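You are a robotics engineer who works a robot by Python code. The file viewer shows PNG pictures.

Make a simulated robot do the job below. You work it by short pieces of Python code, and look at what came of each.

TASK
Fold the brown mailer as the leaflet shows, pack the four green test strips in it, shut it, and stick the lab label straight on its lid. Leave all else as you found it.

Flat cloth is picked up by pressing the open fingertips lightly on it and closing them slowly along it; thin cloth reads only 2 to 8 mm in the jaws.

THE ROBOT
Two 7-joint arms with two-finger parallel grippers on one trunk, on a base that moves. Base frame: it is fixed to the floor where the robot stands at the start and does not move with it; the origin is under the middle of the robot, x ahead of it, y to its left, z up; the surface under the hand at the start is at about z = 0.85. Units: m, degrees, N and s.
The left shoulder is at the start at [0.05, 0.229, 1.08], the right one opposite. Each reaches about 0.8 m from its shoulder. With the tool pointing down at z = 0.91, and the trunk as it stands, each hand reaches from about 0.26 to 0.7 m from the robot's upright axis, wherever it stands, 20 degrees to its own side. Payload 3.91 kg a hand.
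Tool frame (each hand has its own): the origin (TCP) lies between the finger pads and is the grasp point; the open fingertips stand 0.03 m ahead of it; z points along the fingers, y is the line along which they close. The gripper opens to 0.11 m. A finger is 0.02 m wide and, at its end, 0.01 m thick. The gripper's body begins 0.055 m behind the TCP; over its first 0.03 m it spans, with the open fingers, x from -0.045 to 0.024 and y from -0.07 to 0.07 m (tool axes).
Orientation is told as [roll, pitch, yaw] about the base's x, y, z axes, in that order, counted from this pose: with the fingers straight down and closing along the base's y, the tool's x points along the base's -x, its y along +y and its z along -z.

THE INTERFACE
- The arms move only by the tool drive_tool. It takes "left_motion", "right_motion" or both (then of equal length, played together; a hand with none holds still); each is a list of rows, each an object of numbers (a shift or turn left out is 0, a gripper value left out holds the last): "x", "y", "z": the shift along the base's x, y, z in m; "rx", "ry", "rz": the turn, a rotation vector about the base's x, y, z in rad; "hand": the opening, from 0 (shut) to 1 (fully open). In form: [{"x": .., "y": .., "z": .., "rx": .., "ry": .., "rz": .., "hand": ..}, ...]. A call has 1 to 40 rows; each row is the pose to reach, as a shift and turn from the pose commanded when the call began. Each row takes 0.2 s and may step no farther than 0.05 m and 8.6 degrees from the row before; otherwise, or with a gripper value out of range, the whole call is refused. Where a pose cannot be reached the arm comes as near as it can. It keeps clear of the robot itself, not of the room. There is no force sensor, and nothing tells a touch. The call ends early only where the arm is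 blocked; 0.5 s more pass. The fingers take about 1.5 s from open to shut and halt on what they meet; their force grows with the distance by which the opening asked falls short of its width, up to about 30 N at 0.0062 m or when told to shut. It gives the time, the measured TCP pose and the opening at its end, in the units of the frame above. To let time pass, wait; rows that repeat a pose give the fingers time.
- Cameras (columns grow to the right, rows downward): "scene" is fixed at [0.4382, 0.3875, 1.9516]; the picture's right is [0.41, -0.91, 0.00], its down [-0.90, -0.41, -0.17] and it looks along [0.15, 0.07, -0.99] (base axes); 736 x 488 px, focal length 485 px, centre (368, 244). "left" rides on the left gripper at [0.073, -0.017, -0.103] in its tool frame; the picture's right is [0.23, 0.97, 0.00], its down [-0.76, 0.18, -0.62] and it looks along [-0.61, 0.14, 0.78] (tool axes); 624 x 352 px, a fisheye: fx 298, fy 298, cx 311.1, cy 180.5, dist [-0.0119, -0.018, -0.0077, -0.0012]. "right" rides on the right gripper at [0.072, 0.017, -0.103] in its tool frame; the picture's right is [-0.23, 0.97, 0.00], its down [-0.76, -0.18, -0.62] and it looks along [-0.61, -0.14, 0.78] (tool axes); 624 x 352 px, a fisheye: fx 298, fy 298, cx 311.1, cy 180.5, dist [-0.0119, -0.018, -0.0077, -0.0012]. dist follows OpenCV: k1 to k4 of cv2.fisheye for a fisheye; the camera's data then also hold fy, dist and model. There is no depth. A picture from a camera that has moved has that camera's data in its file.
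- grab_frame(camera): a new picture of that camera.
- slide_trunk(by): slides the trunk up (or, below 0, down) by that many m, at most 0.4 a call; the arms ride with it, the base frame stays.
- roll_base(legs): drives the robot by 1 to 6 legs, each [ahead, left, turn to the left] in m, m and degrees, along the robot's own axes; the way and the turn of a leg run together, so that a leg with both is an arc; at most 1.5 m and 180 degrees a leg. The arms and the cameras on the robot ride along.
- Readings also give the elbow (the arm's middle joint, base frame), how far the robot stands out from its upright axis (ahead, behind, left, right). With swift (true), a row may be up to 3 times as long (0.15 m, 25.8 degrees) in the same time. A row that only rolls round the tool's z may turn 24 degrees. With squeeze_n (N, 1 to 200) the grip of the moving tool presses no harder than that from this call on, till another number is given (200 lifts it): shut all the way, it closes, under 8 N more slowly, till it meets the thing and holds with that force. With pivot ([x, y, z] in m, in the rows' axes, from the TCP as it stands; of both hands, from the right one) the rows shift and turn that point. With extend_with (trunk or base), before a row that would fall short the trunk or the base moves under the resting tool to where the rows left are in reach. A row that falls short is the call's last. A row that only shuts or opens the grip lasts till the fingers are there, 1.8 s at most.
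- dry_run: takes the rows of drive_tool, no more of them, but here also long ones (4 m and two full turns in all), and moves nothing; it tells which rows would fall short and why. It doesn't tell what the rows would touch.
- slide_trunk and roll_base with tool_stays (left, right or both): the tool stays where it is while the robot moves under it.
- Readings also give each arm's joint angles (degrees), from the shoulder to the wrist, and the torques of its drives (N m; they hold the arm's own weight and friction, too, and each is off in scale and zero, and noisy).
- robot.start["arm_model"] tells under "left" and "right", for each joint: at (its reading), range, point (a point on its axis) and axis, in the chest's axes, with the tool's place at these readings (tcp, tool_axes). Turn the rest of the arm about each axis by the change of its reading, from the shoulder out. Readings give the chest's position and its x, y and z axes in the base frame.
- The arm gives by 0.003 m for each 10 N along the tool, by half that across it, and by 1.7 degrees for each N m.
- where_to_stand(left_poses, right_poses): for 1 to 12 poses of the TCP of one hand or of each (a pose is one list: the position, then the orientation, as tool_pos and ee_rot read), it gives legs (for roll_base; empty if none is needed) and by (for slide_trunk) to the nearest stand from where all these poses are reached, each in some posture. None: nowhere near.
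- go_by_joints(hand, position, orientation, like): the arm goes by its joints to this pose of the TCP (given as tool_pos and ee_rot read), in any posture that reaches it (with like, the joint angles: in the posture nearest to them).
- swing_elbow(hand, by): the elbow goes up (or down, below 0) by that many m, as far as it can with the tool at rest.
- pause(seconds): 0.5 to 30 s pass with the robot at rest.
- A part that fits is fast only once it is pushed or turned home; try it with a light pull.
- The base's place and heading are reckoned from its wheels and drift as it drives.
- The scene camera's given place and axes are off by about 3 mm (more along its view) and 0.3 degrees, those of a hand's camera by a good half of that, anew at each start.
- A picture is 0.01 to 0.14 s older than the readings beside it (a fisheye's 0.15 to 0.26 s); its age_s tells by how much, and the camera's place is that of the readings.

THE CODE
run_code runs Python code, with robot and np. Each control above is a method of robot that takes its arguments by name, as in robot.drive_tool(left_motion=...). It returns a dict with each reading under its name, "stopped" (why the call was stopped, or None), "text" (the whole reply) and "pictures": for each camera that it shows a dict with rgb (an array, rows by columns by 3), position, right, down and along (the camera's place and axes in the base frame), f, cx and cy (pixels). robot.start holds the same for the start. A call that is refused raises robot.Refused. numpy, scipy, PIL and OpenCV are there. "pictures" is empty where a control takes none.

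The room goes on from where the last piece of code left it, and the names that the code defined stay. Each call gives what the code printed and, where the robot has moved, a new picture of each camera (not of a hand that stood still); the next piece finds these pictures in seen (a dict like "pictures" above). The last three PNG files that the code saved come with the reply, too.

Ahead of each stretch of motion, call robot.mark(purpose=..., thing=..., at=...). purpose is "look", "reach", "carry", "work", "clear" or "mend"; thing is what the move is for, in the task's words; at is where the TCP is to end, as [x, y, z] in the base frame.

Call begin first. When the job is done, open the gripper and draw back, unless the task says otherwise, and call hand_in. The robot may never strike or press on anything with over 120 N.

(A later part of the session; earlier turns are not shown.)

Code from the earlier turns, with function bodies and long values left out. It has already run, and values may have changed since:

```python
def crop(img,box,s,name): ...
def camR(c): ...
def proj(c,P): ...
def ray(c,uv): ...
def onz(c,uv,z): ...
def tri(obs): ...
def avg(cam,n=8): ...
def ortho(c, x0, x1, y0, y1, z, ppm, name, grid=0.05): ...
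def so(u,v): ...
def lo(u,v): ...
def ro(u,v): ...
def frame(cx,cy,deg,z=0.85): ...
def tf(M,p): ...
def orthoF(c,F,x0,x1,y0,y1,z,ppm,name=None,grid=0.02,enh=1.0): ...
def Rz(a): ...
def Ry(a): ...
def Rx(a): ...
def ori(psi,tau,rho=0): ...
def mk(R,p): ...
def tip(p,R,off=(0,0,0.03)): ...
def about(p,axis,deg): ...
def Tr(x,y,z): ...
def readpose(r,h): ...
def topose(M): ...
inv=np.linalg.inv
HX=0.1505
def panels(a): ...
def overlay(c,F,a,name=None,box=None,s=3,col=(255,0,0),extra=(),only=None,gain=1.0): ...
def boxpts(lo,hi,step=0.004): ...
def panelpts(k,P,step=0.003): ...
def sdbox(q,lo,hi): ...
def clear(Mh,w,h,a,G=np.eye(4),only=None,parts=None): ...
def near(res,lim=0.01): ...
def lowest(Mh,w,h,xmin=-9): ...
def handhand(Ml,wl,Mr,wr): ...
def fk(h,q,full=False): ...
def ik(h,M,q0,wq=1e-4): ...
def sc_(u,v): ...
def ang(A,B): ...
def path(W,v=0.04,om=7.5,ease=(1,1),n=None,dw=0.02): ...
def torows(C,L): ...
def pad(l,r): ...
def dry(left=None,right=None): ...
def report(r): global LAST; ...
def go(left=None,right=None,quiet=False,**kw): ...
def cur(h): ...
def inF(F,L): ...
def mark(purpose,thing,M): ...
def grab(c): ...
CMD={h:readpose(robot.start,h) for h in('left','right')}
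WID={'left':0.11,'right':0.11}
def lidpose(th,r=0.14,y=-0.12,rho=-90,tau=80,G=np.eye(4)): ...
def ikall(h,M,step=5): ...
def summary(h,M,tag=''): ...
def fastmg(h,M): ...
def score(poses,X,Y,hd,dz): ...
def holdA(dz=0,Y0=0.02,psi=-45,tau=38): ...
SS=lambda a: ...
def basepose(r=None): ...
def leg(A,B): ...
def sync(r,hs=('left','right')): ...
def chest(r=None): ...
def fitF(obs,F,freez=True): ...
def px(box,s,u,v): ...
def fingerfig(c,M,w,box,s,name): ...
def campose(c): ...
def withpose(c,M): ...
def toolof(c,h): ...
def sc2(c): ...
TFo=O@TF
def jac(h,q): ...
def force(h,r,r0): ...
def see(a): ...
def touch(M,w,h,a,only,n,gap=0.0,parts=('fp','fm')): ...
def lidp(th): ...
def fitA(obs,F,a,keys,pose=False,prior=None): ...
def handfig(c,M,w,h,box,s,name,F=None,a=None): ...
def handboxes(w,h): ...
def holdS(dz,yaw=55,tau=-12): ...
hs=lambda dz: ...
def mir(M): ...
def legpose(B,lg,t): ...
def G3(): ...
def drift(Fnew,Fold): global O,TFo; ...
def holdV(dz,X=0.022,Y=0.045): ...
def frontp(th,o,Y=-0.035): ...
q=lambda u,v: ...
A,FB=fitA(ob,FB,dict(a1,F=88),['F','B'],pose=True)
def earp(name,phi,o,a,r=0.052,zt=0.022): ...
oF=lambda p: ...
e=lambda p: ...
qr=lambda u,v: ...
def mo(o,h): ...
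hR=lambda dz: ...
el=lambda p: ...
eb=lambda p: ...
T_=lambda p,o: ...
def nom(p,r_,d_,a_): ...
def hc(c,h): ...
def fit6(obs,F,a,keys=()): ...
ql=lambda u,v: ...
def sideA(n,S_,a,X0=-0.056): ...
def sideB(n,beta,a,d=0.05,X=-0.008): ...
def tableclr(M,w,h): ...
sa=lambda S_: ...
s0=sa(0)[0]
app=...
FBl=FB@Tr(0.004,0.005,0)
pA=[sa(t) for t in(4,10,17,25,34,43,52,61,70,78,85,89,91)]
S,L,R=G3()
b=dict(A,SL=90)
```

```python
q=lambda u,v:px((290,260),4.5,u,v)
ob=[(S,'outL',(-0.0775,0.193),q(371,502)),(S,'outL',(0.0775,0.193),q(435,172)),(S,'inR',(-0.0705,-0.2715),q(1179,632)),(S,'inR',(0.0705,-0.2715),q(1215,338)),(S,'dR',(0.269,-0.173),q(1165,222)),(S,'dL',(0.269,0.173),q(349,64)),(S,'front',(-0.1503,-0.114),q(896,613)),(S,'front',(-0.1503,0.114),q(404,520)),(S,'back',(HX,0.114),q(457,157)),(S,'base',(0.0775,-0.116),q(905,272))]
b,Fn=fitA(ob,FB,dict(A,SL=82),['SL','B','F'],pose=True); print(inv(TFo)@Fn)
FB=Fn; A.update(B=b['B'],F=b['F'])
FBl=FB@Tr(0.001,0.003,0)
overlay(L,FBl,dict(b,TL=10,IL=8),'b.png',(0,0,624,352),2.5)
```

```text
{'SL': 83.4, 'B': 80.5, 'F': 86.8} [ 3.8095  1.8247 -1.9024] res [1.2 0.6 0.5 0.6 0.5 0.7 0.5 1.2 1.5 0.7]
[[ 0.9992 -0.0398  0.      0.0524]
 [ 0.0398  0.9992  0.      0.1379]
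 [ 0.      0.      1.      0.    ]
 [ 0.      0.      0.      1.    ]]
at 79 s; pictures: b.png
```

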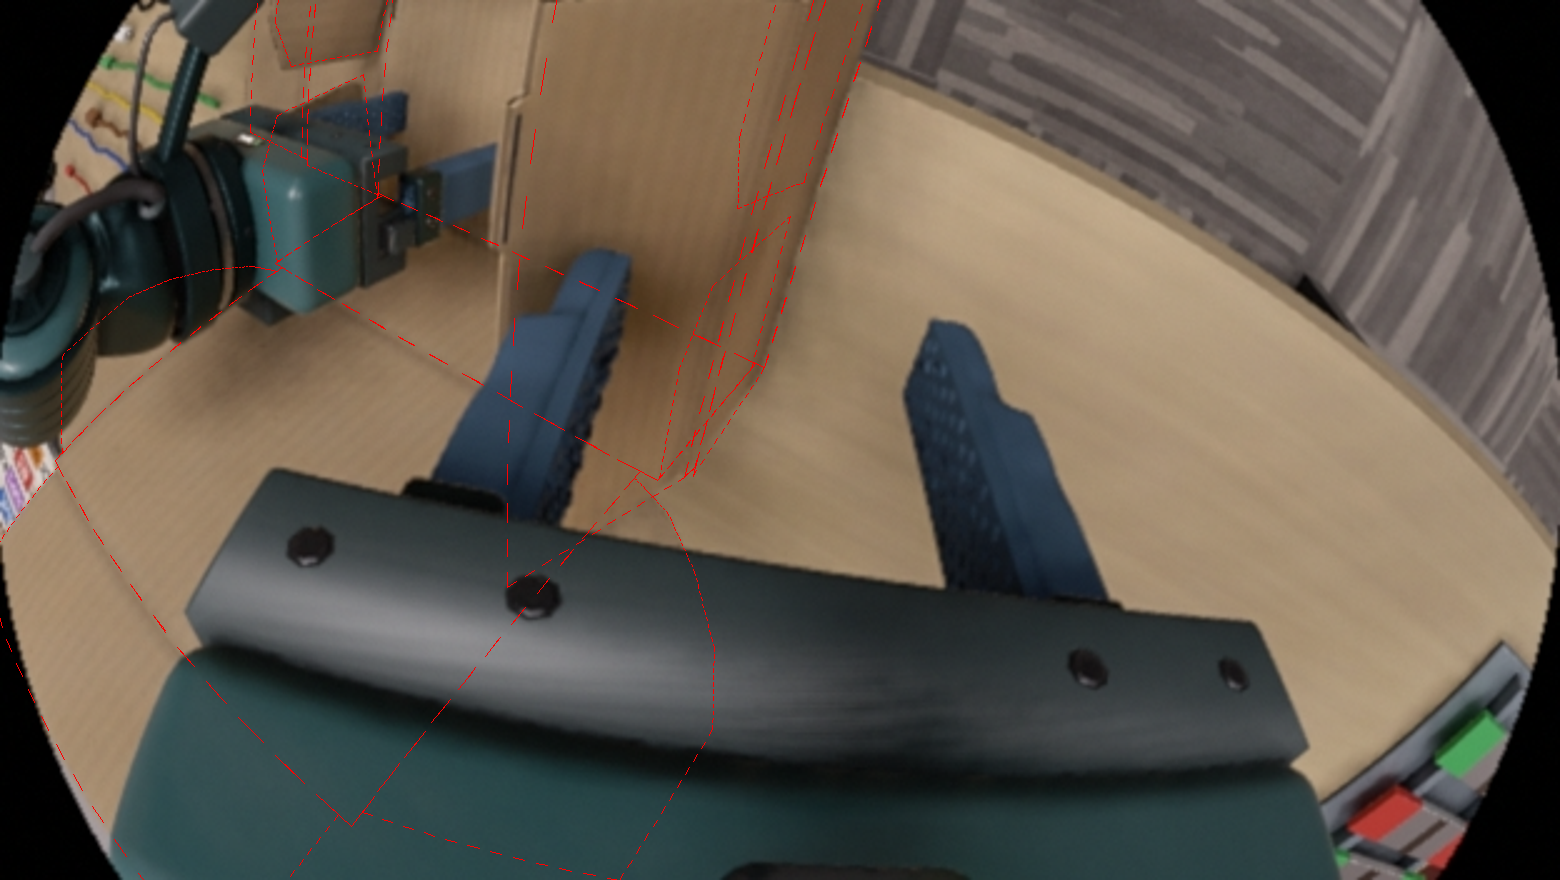

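```python
FBl=FB@Tr(0.001,0.004,0)
def sb(n,F_,betas):
    out=[sideB(n,t,A) for t in betas]; return [(F_@M,w) for M,w,_ in out]
pB=sb('L',FBl,(8,19,31,43,55,67,78,87,92))
pB=[(M,w if abs(w-0.056)>0.003 else 0.056) for M,w in pB]
print([round(w,4) for M,w in pB],dry(pB))
mark('work','brown mailer (roll the left side wall)',pB[-1][0])
r=go(pB)
S,L,R=G3(); b=dict(A,SL=90,TL=90,IL=2)
overlay(L,FBl,b,'b.png',(0,0,624,352),2.5)
overlay(R,FB,b,'a.png',(300,0,624,300),3.5,gain=1.6)
overlay(S,FB,b,'c.png',(290,260,590,460),4.5)
```

```text
[0.056, 0.056, 0.056, 0.056, 0.056, 0.056, 0.0617, 0.0608, 0.0596] every row is in reach
t=81.2 stopped=None
 left err mm [-0.4 -0.8  1.9] 0.2deg open 0.0594 q [  78   34  -83   88  -89   75 -125] tq [13.3  0.6  4.9  1.7  0.   0.3  0. ]
 right err mm [ 2.1 -0.1  6.9] 0.6deg open 0.0897 q [  78   12  -92   64  -99   81 -132] tq [ 9.8 -1.9  2.9  0.6  0.1  0.3  0.1]
at 81 s; pictures: scene, left, b.png, a.png, c.png
```

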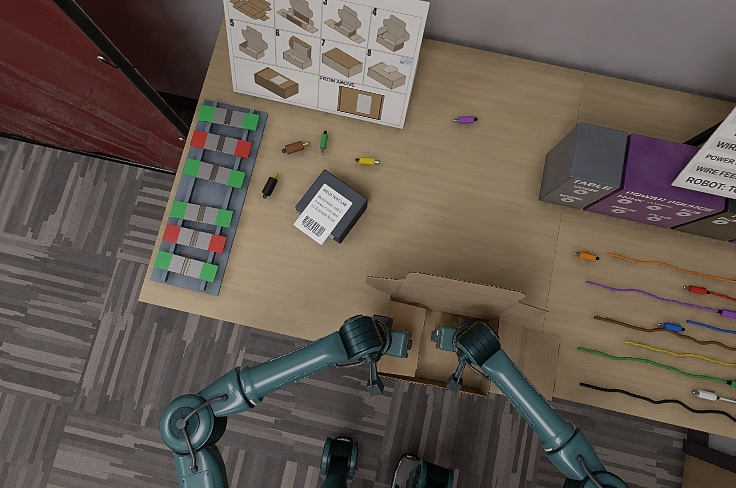

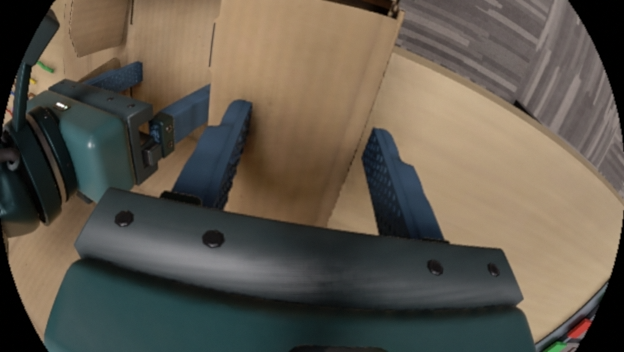

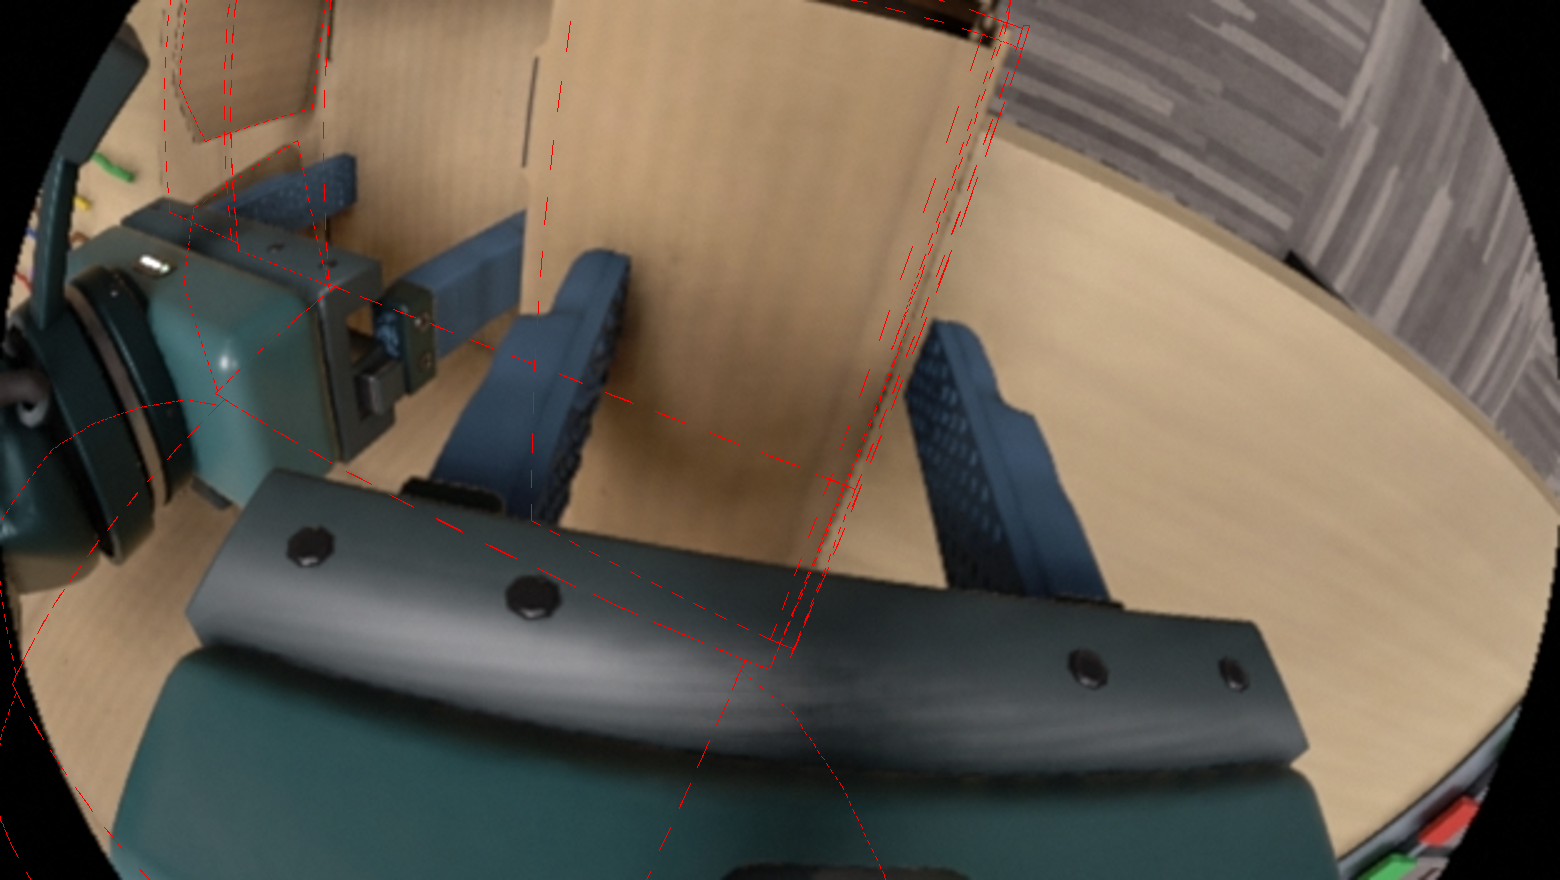

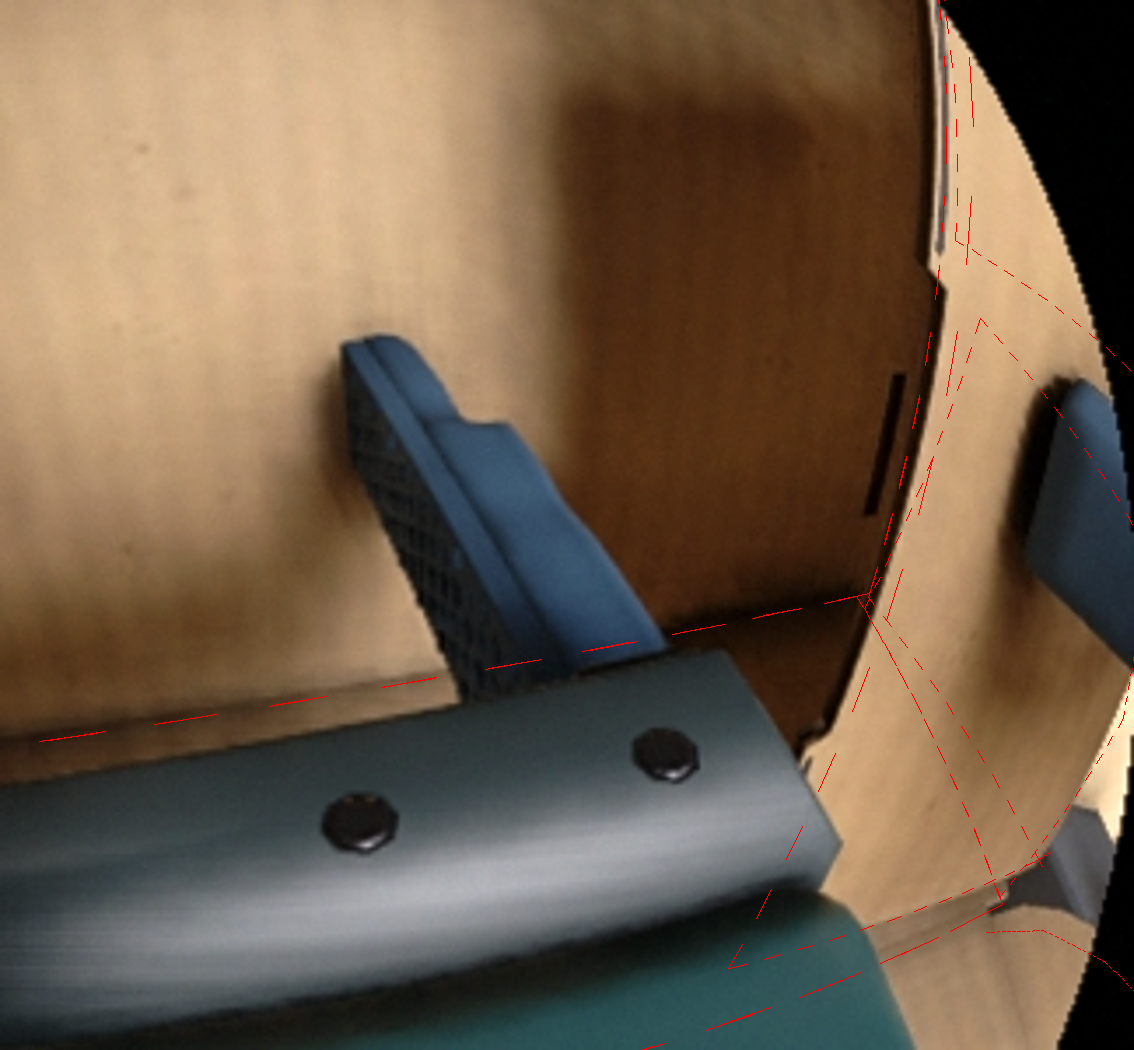

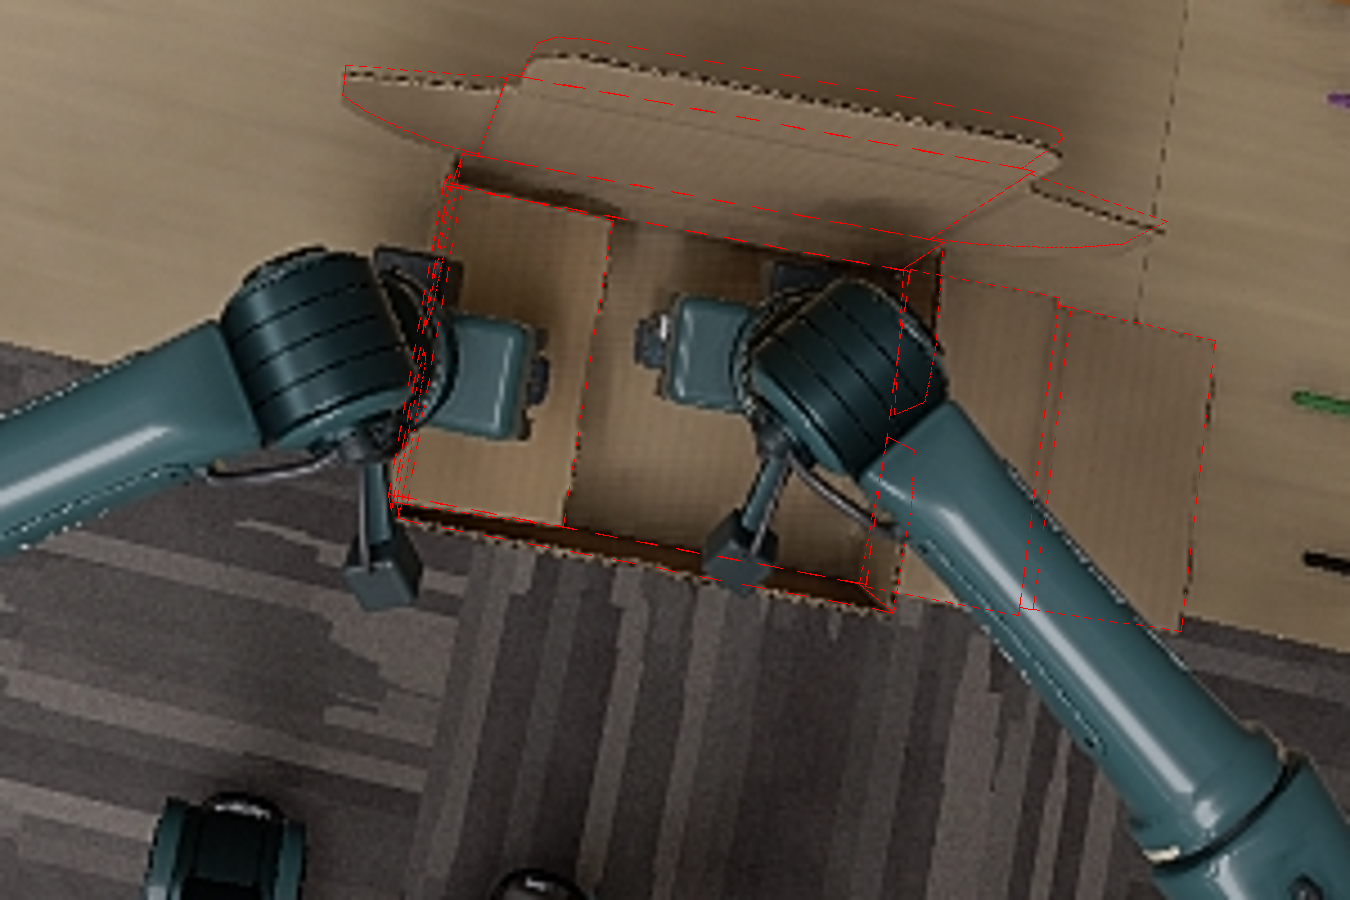

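```python
FBl=FB@Tr(0.001,0.002,0)
def lagw(P,w0):
    out=[]; last=w0; prev=w0
    for M,w in P:
        t=0.5*(w+prev); prev=w
        if abs(t-last)>=0.0031: last=t
        out.append((M,last))
    return out
pB=sb('L',FBl,(98,107,116,125,134,143,151,159,166,172,177,180))
pB=lagw(pB,WID['left']); pB.append((pB[-1][0],0.0))
print([round(w,4) for M,w in pB],dry(pB))
mark('work','brown mailer (lock the left side wall)',pB[-1][0])
r=go(pB)
S,L,R=G3(); b=dict(A,SL=90,TL=90,IL=90)
overlay(L,FBl,b,'b.png',(0,0,624,352),2.5)
overlay(R,FB,None,'a.png',(450,0,624,300),4,gain=2)
overlay(S,FB,b,'c.png',(290,260,590,460),4.5)
```

```text
[0.0596, 0.0596, 0.0553, 0.0516, 0.0469, 0.0414, 0.0356, 0.0295, 0.0236, 0.0182, 0.0136, 0.0103, 0.0] every row is in reach
t=84.4 stopped=None
 left err mm [1.3 0.4 1.8] 0.3deg open 0.0084 q [  81   27  -91   84  -98   84 -120] tq [14.   1.3  3.9  0.6 -0.2  0.9  0.1]
 right err mm [ 2.  -0.1  6.9] 0.5deg open 0.0897 q [  78   12  -92   64  -99   81 -132] tq [ 9.7 -1.3  2.7  1.1  0.1  0.3  0.2]
at 84 s; pictures: scene, left, b.png, a.png, c.png
```

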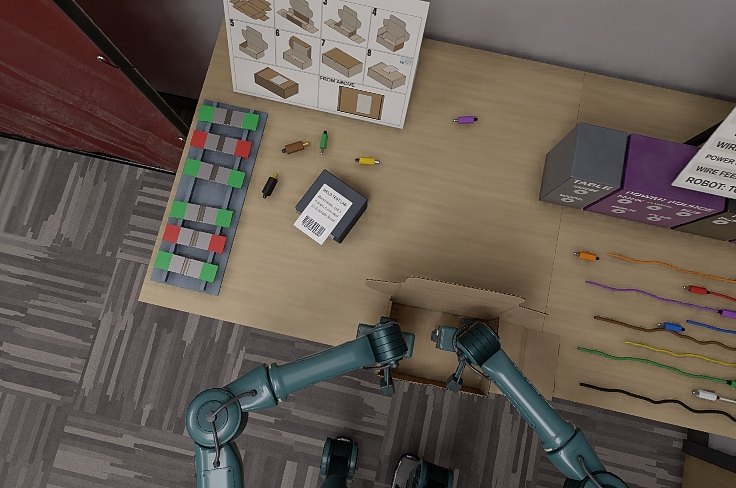

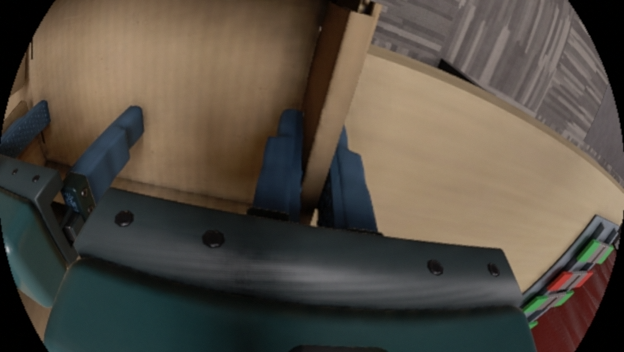

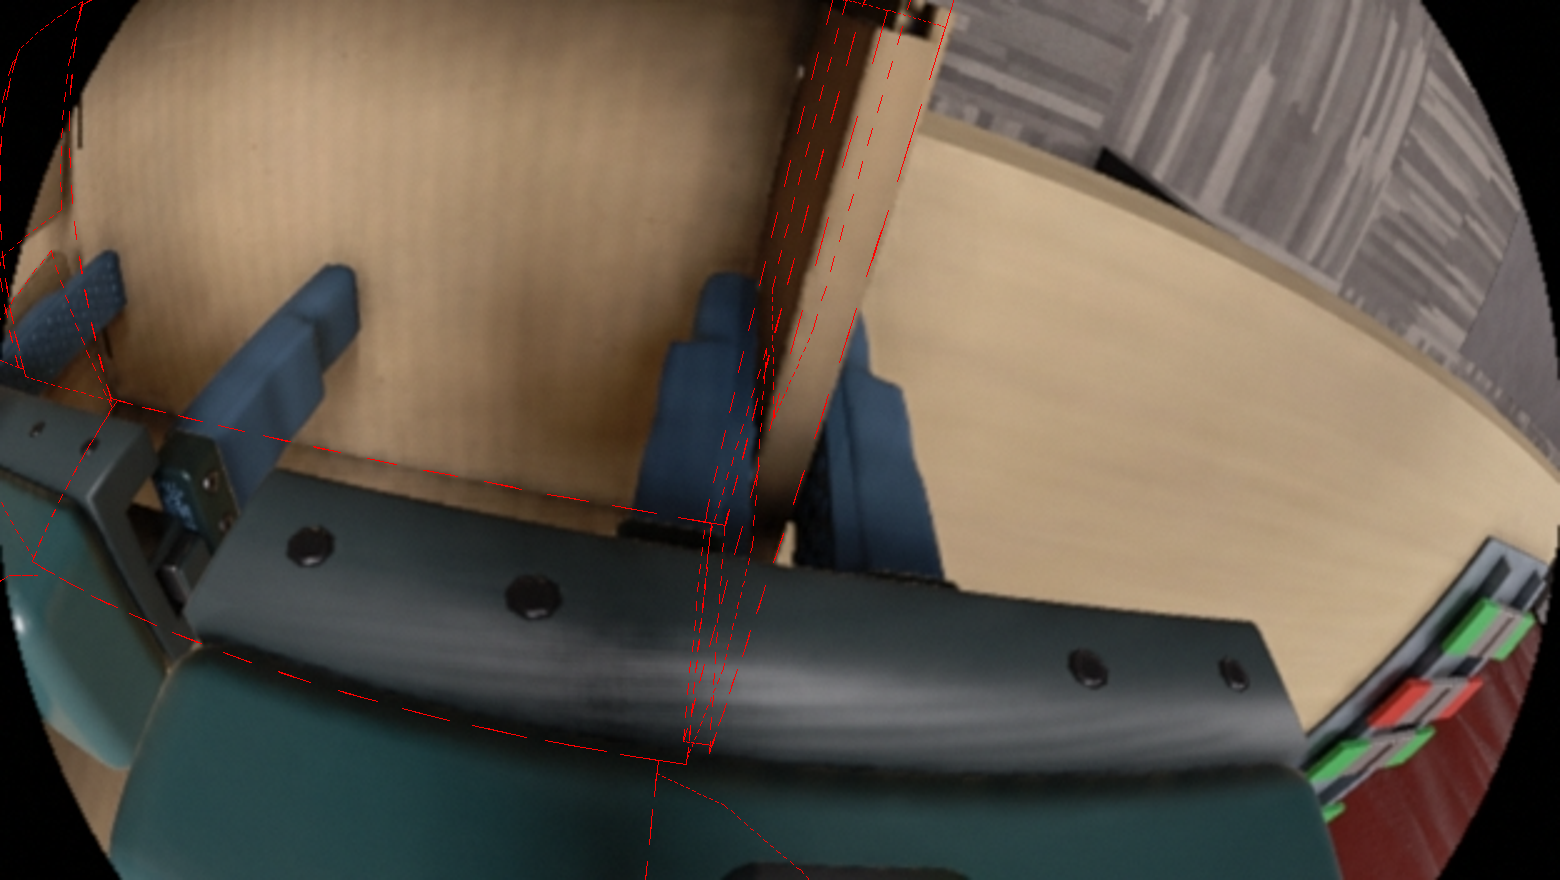

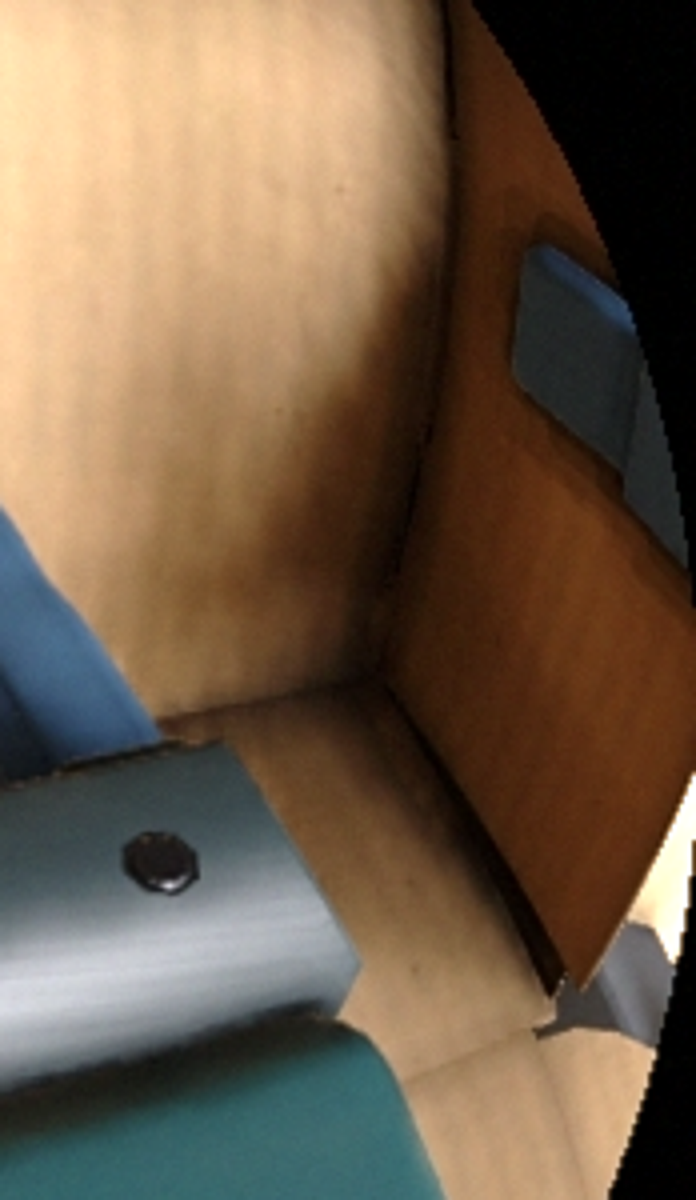

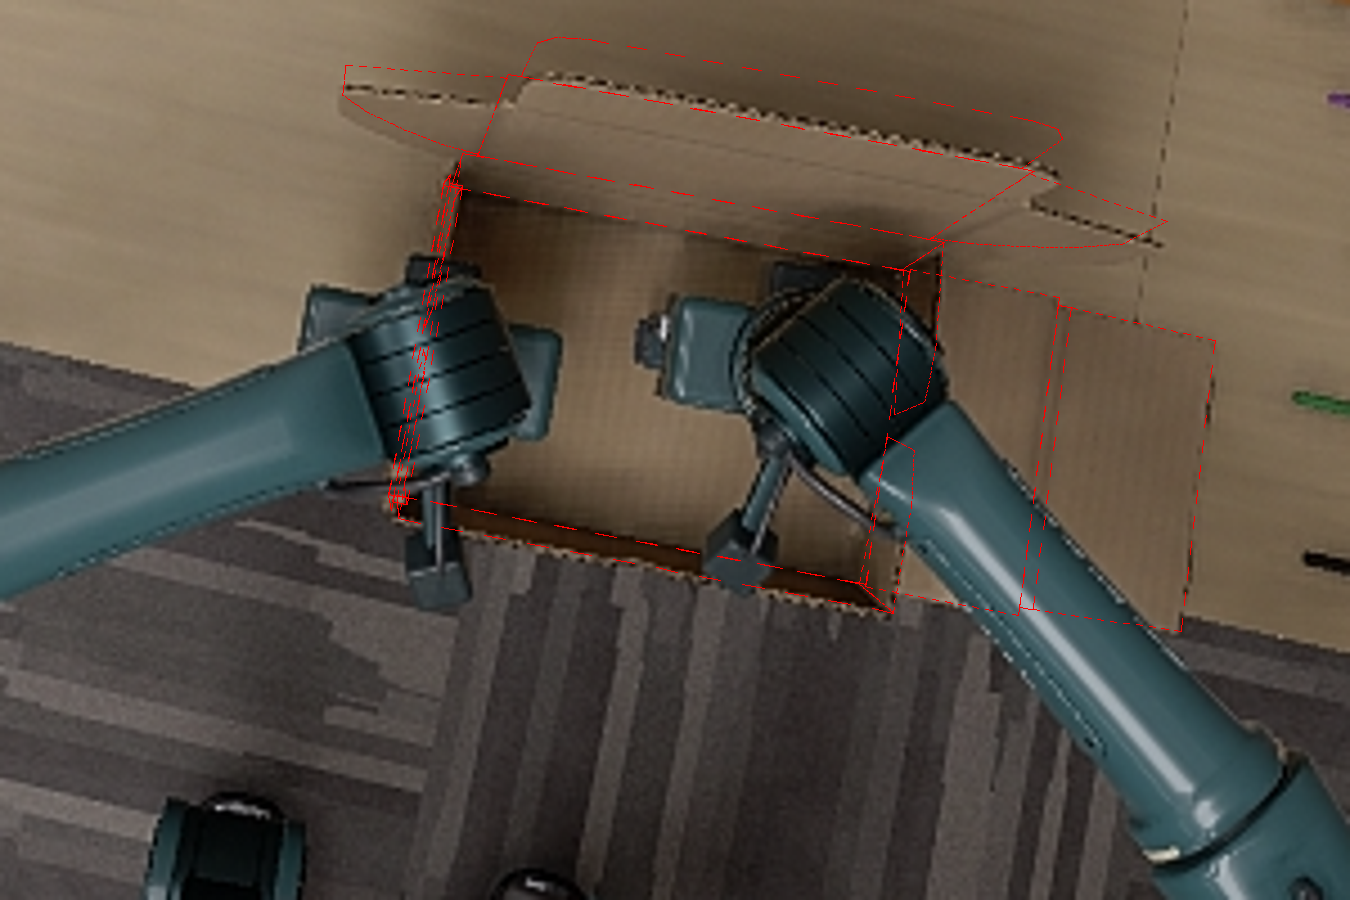

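```python
A.update(SL=90,TL=90,IL=90,B=83)
Grot=about(CMD['left'][:3,3],[0,0,1],-4.2)
Fn=Grot@FB; print(inv(TFo)@Fn)
FBr=Fn@Tr(0.001,-0.002,0)
sr=lambda S_:(lambda o:(FBr@o[0],o[1]))(sideA('R',S_,A,X0=-0.064))
s0=sr(0)[0]
way=path([cur('right'),(Tr(0,0,0.05)@CMD['right'],0.075),(FB@tip([0.012,-0.055,0.1],ori(80,6,-80)),0.05),(FB@tip([-0.02,-0.15,0.1],ori(70,26,-70)),0.01),(FBr@tip([-0.075,-0.225,0.045],ori(58,44,-58)),0),(FBr@tip([-0.10,-0.232,0.0],ori(55,48,-55)),0),(FBr@Tr(-0.026,-0.002,0.0)@inv(FBr)@s0,0)],v=0.035,om=8)
pl=[cur('left')]*3+path([cur('left'),(Grot@CMD['left'],0.0)],n=6)
print(len(way),dry(pl,way))
pl,way=pad(pl,way)
for (Ml,_),(M,w) in zip(pl,way):
    Fk=Ml@inv(CMD['left'])@FB; print(near(clear(inv(Fk)@M,w,'right',A),0.012),tableclr(M,w,'right'),end='; ')
print(tableclr(s0,0,'right'))
```

```text
[[ 0.9994  0.0335  0.      0.0438]
 [-0.0335  0.9994  0.      0.1374]
 [ 0.      0.      1.      0.    ]
 [ 0.      0.      0.      1.    ]]
15 every row is in reach
{'fp/base': 8.9, 'fm/base': 8.9, 'km/eBR': 11.3} 0.0109; {} 0.0438; {} 0.075; {} 0.0959; {} 0.0939; {} 0.093; {} 0.0926; {} 0.0889; {} 0.0781; {} 0.0657; {} 0.0551; {} 0.0486; {} 0.0526; {} 0.0484; {} 0.042; 0.016
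at 84 s; pictures: scene
```

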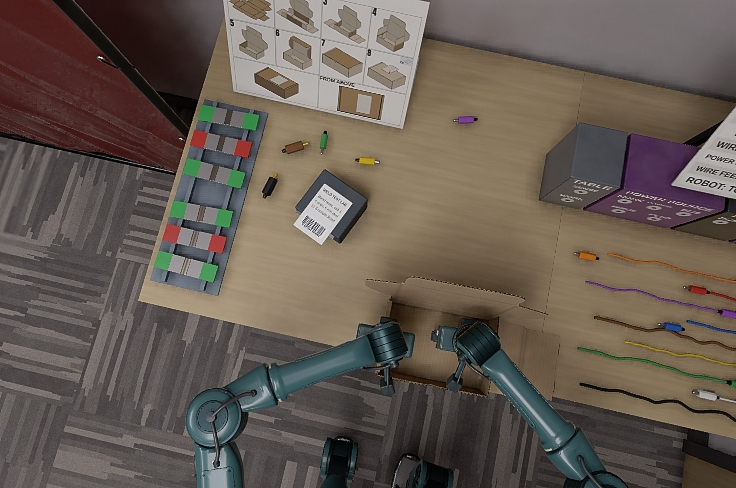

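```python
mark('reach','brown mailer (right side wall)',way[-1][0])
r=go(pl,way); FB=Fn
S,L,R=G3()
overlay(L,FB,A,'b.png',(0,0,624,300),2.5)
overlay(R,FBr,A,'a.png',(0,0,624,300),2.5)
overlay(S,FB,A,'c.png',(290,260,590,460),4.5)
```

```text
t=87.8 stopped=None
 left err mm [-0.7  0.4  2.1] 0.2deg open 0.0085 q [  81   27  -92   84  -98   84 -124] tq [12.9  0.1  4.5  1.5  0.1  0.  -0. ]
 right err mm [-0.6  0.7 -1.4] 0.3deg open 0.0000 q [  43   75  -80  110  -82   17 -167] tq [ 8.1  6.9  8.   3.5 -0.  -0.2  0.5]
at 88 s; pictures: scene, right, left, b.png, a.png, c.png
```

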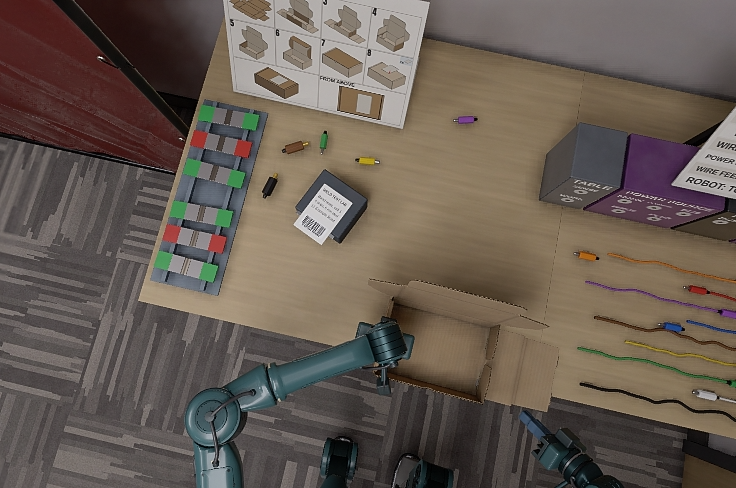

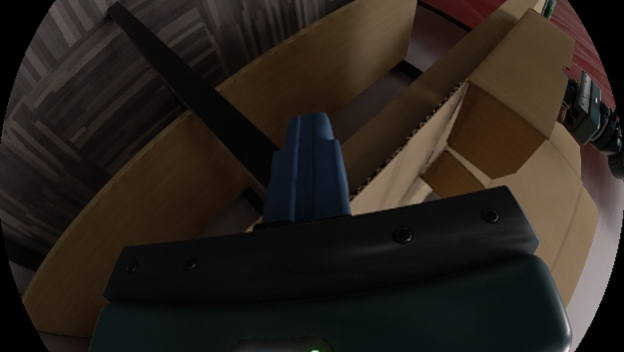

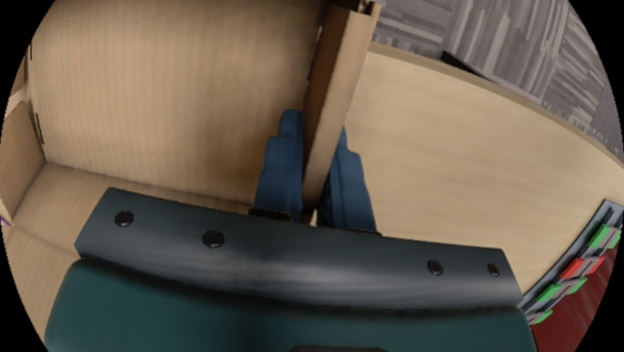

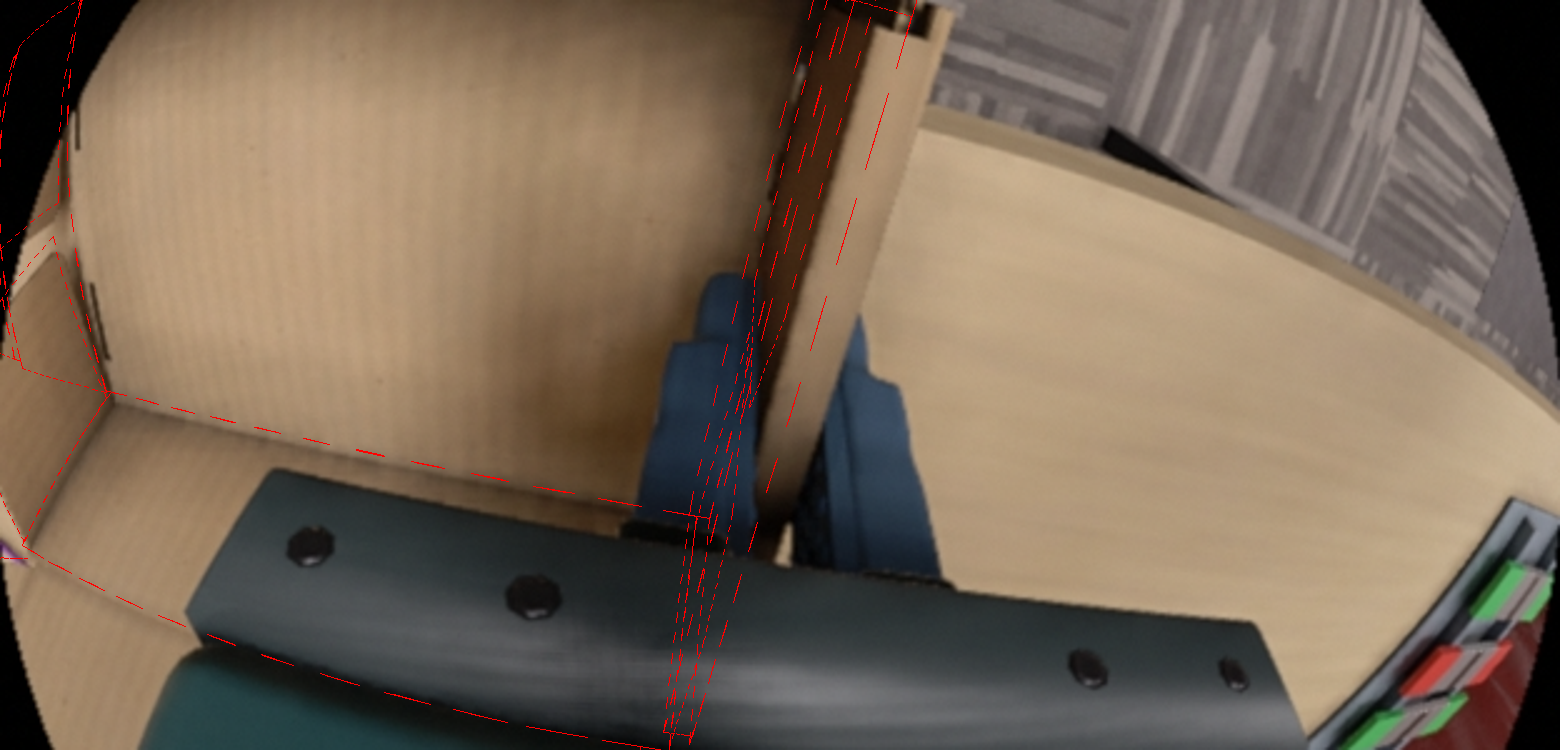

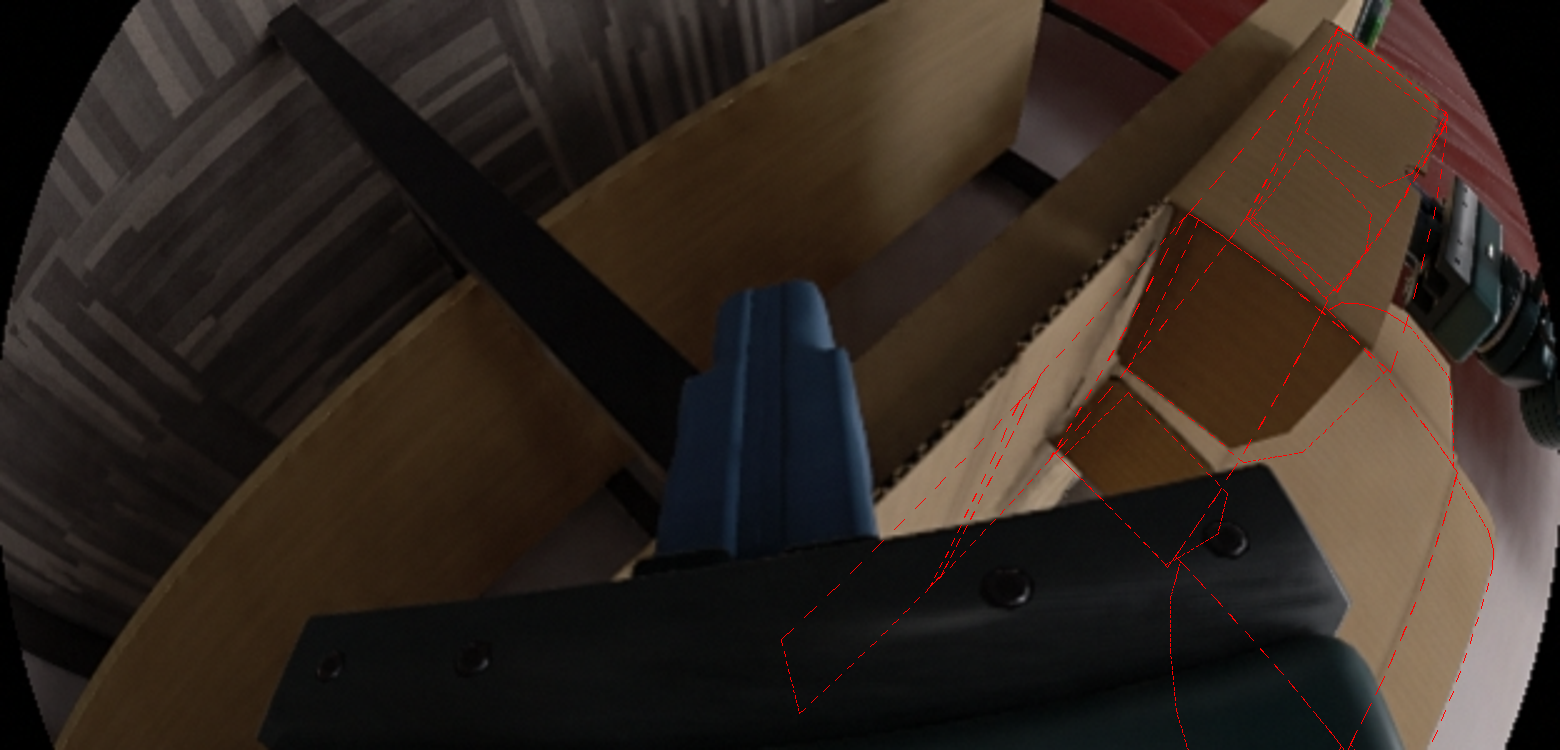

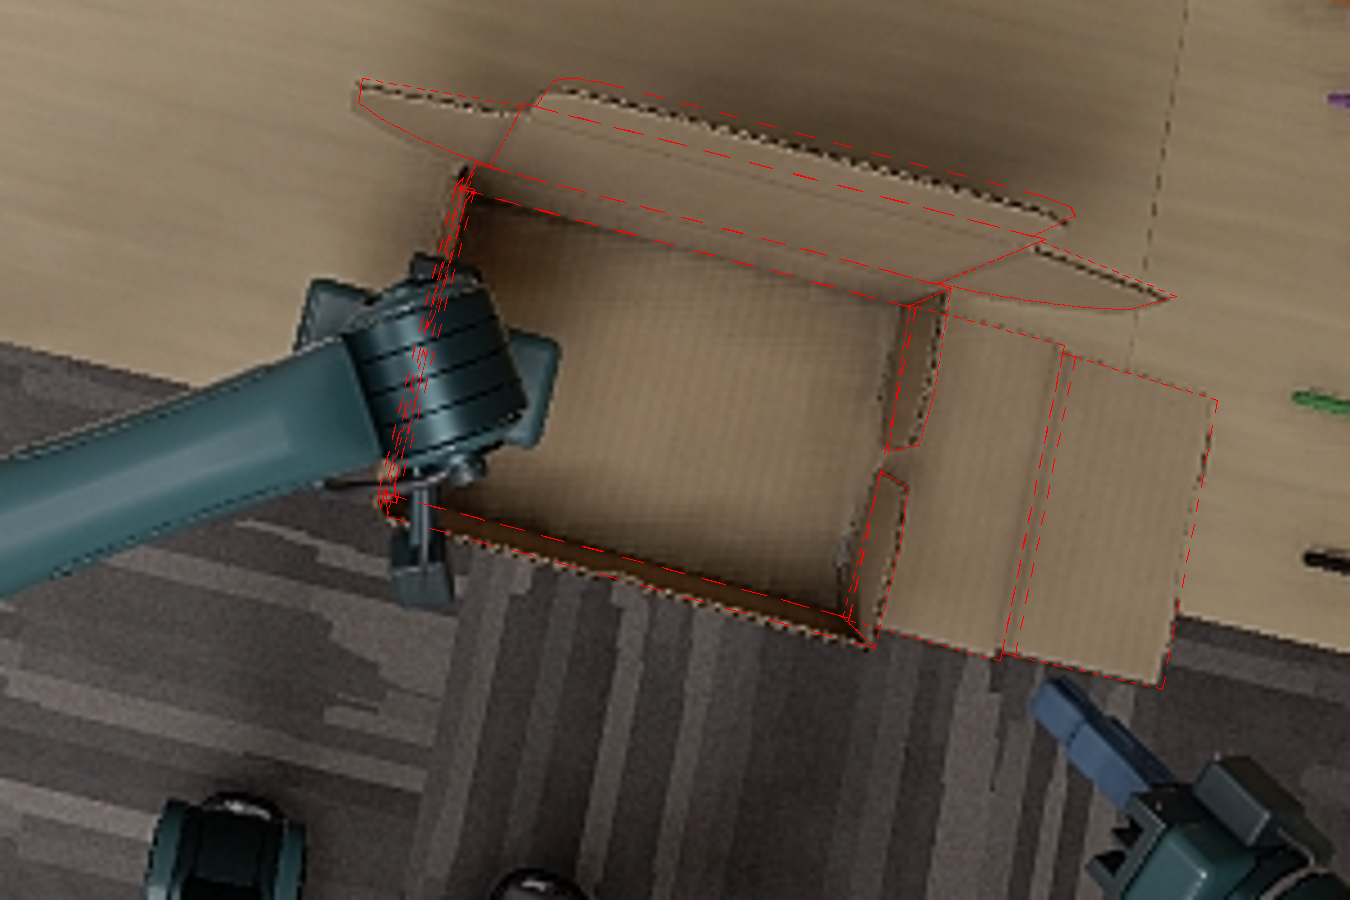

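```python
qr=lambda u,v:(u/2.5,v/2.5)
ob=[(R,'base',(-0.0775,-0.116),qr(1170,203)),(R,'front',(-0.1503,-0.114),qr(1371,347)),(R,'eFR',(-0.133,-0.186),qr(1232,447)),(R,'eFR',(-0.146,-0.163),qr(1290,433)),(R,'eFR',(-0.08,-0.186),qr(1117,357)),(R,'front',(-0.0765,0.116),qr(1326,18)),(R,'base',(0.0775,-0.116),qr(1047,440)),(R,'eBR',(0.08,-0.186),qr(1112,378))]
_,Ft=fit6(ob,FB,A,[])
overlay(R,Ft,A,'a.png',(0,0,624,300),2.5,gain=1.5)
print(tf(inv(Ft)@R['tool'],[0,0,0.03]),tf(inv(FB)@CMD['right'],[0,0,0.03]))
```

```text
{} [ 2.8  3.  -7.4 -0.3 -0.2  0.8] res [0.6 2.3 1.  0.6 1.  0.2 1.1 2.5]
[-0.0953 -0.235  -0.0339] [-0.0882 -0.2334 -0.0375]
at 88 s; pictures: a.png
```

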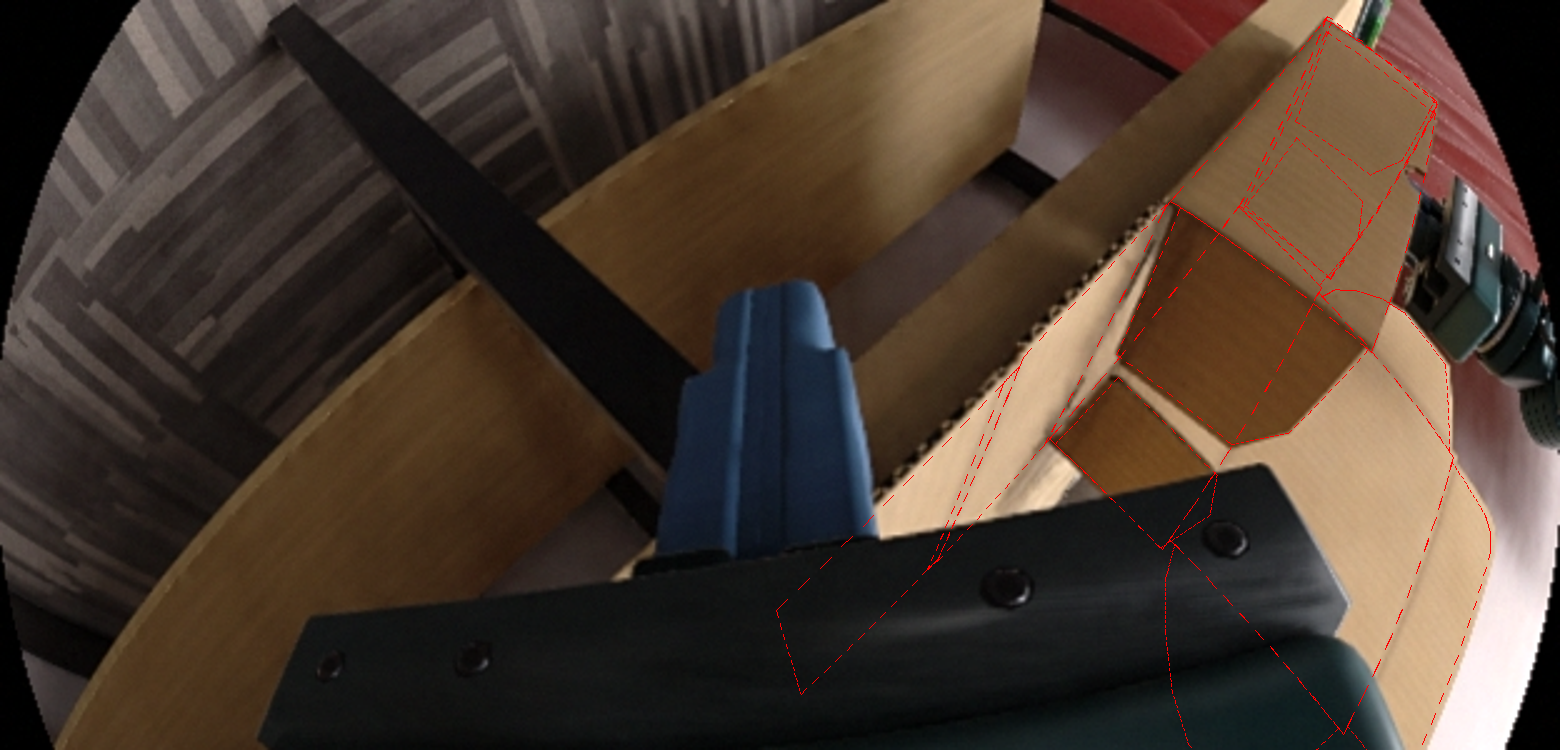

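```python
FBr=FB@Tr(0.005,0.001,-0.003)
def sr(S_):
    M,w,b=sideA('R',S_,A,X0=-0.064)
    dx=np.interp(S_,[25,85],[0,-0.012]); fade=np.interp(S_,[0,90],[1,0.3])
    return (FB@Tr(0.005*fade+dx,0.001,-0.003*fade)@M,w)
pA=[(FB@Tr(-0.012,0,-0.002)@inv(FB)@sr(0)[0],0),(Tr(0,0,-0.001)@sr(0)[0],0)]+[sr(t) for t in(4,10,17,25,34,43,52,61,70,78,85,89,91)]
print(dry(None,pA),[tableclr(M,w,'right') for M,w in pA[:6]])
mark('work','brown mailer (raise the right side wall)',pA[-1][0])
r=go(None,pA)
S,L,R=G3(); b=dict(A,SR=83,TR=10,IR=10)
overlay(L,FB,b,'b.png',(0,0,624,300),2.5)
overlay(R,FB,b,'a.png',(0,0,624,352),2.5)
overlay(S,FB,b,'c.png',(290,260,590,460),4.5)
```

```text
every row is in reach [0.0243, 0.0123, 0.0115, 0.0109, 0.0102, 0.0211]
t=91.8 stopped=None
 left err mm [-0.3  0.8  2.1] 0.4deg open 0.0086 q [  82   28  -92   84  -97   83 -123] tq [13.4  0.   4.6  1.4  0.   0.2 -0.1]
 right err mm [ 1.6 -0.1 -0.6] 0.2deg open 0.0557 q [  80   47  -78   94  -80   78 -134] tq [13.9 -0.4 10.   1.5  0.2 -0.2  0.5]
at 92 s; pictures: scene, right, b.png, a.png, c.png
```

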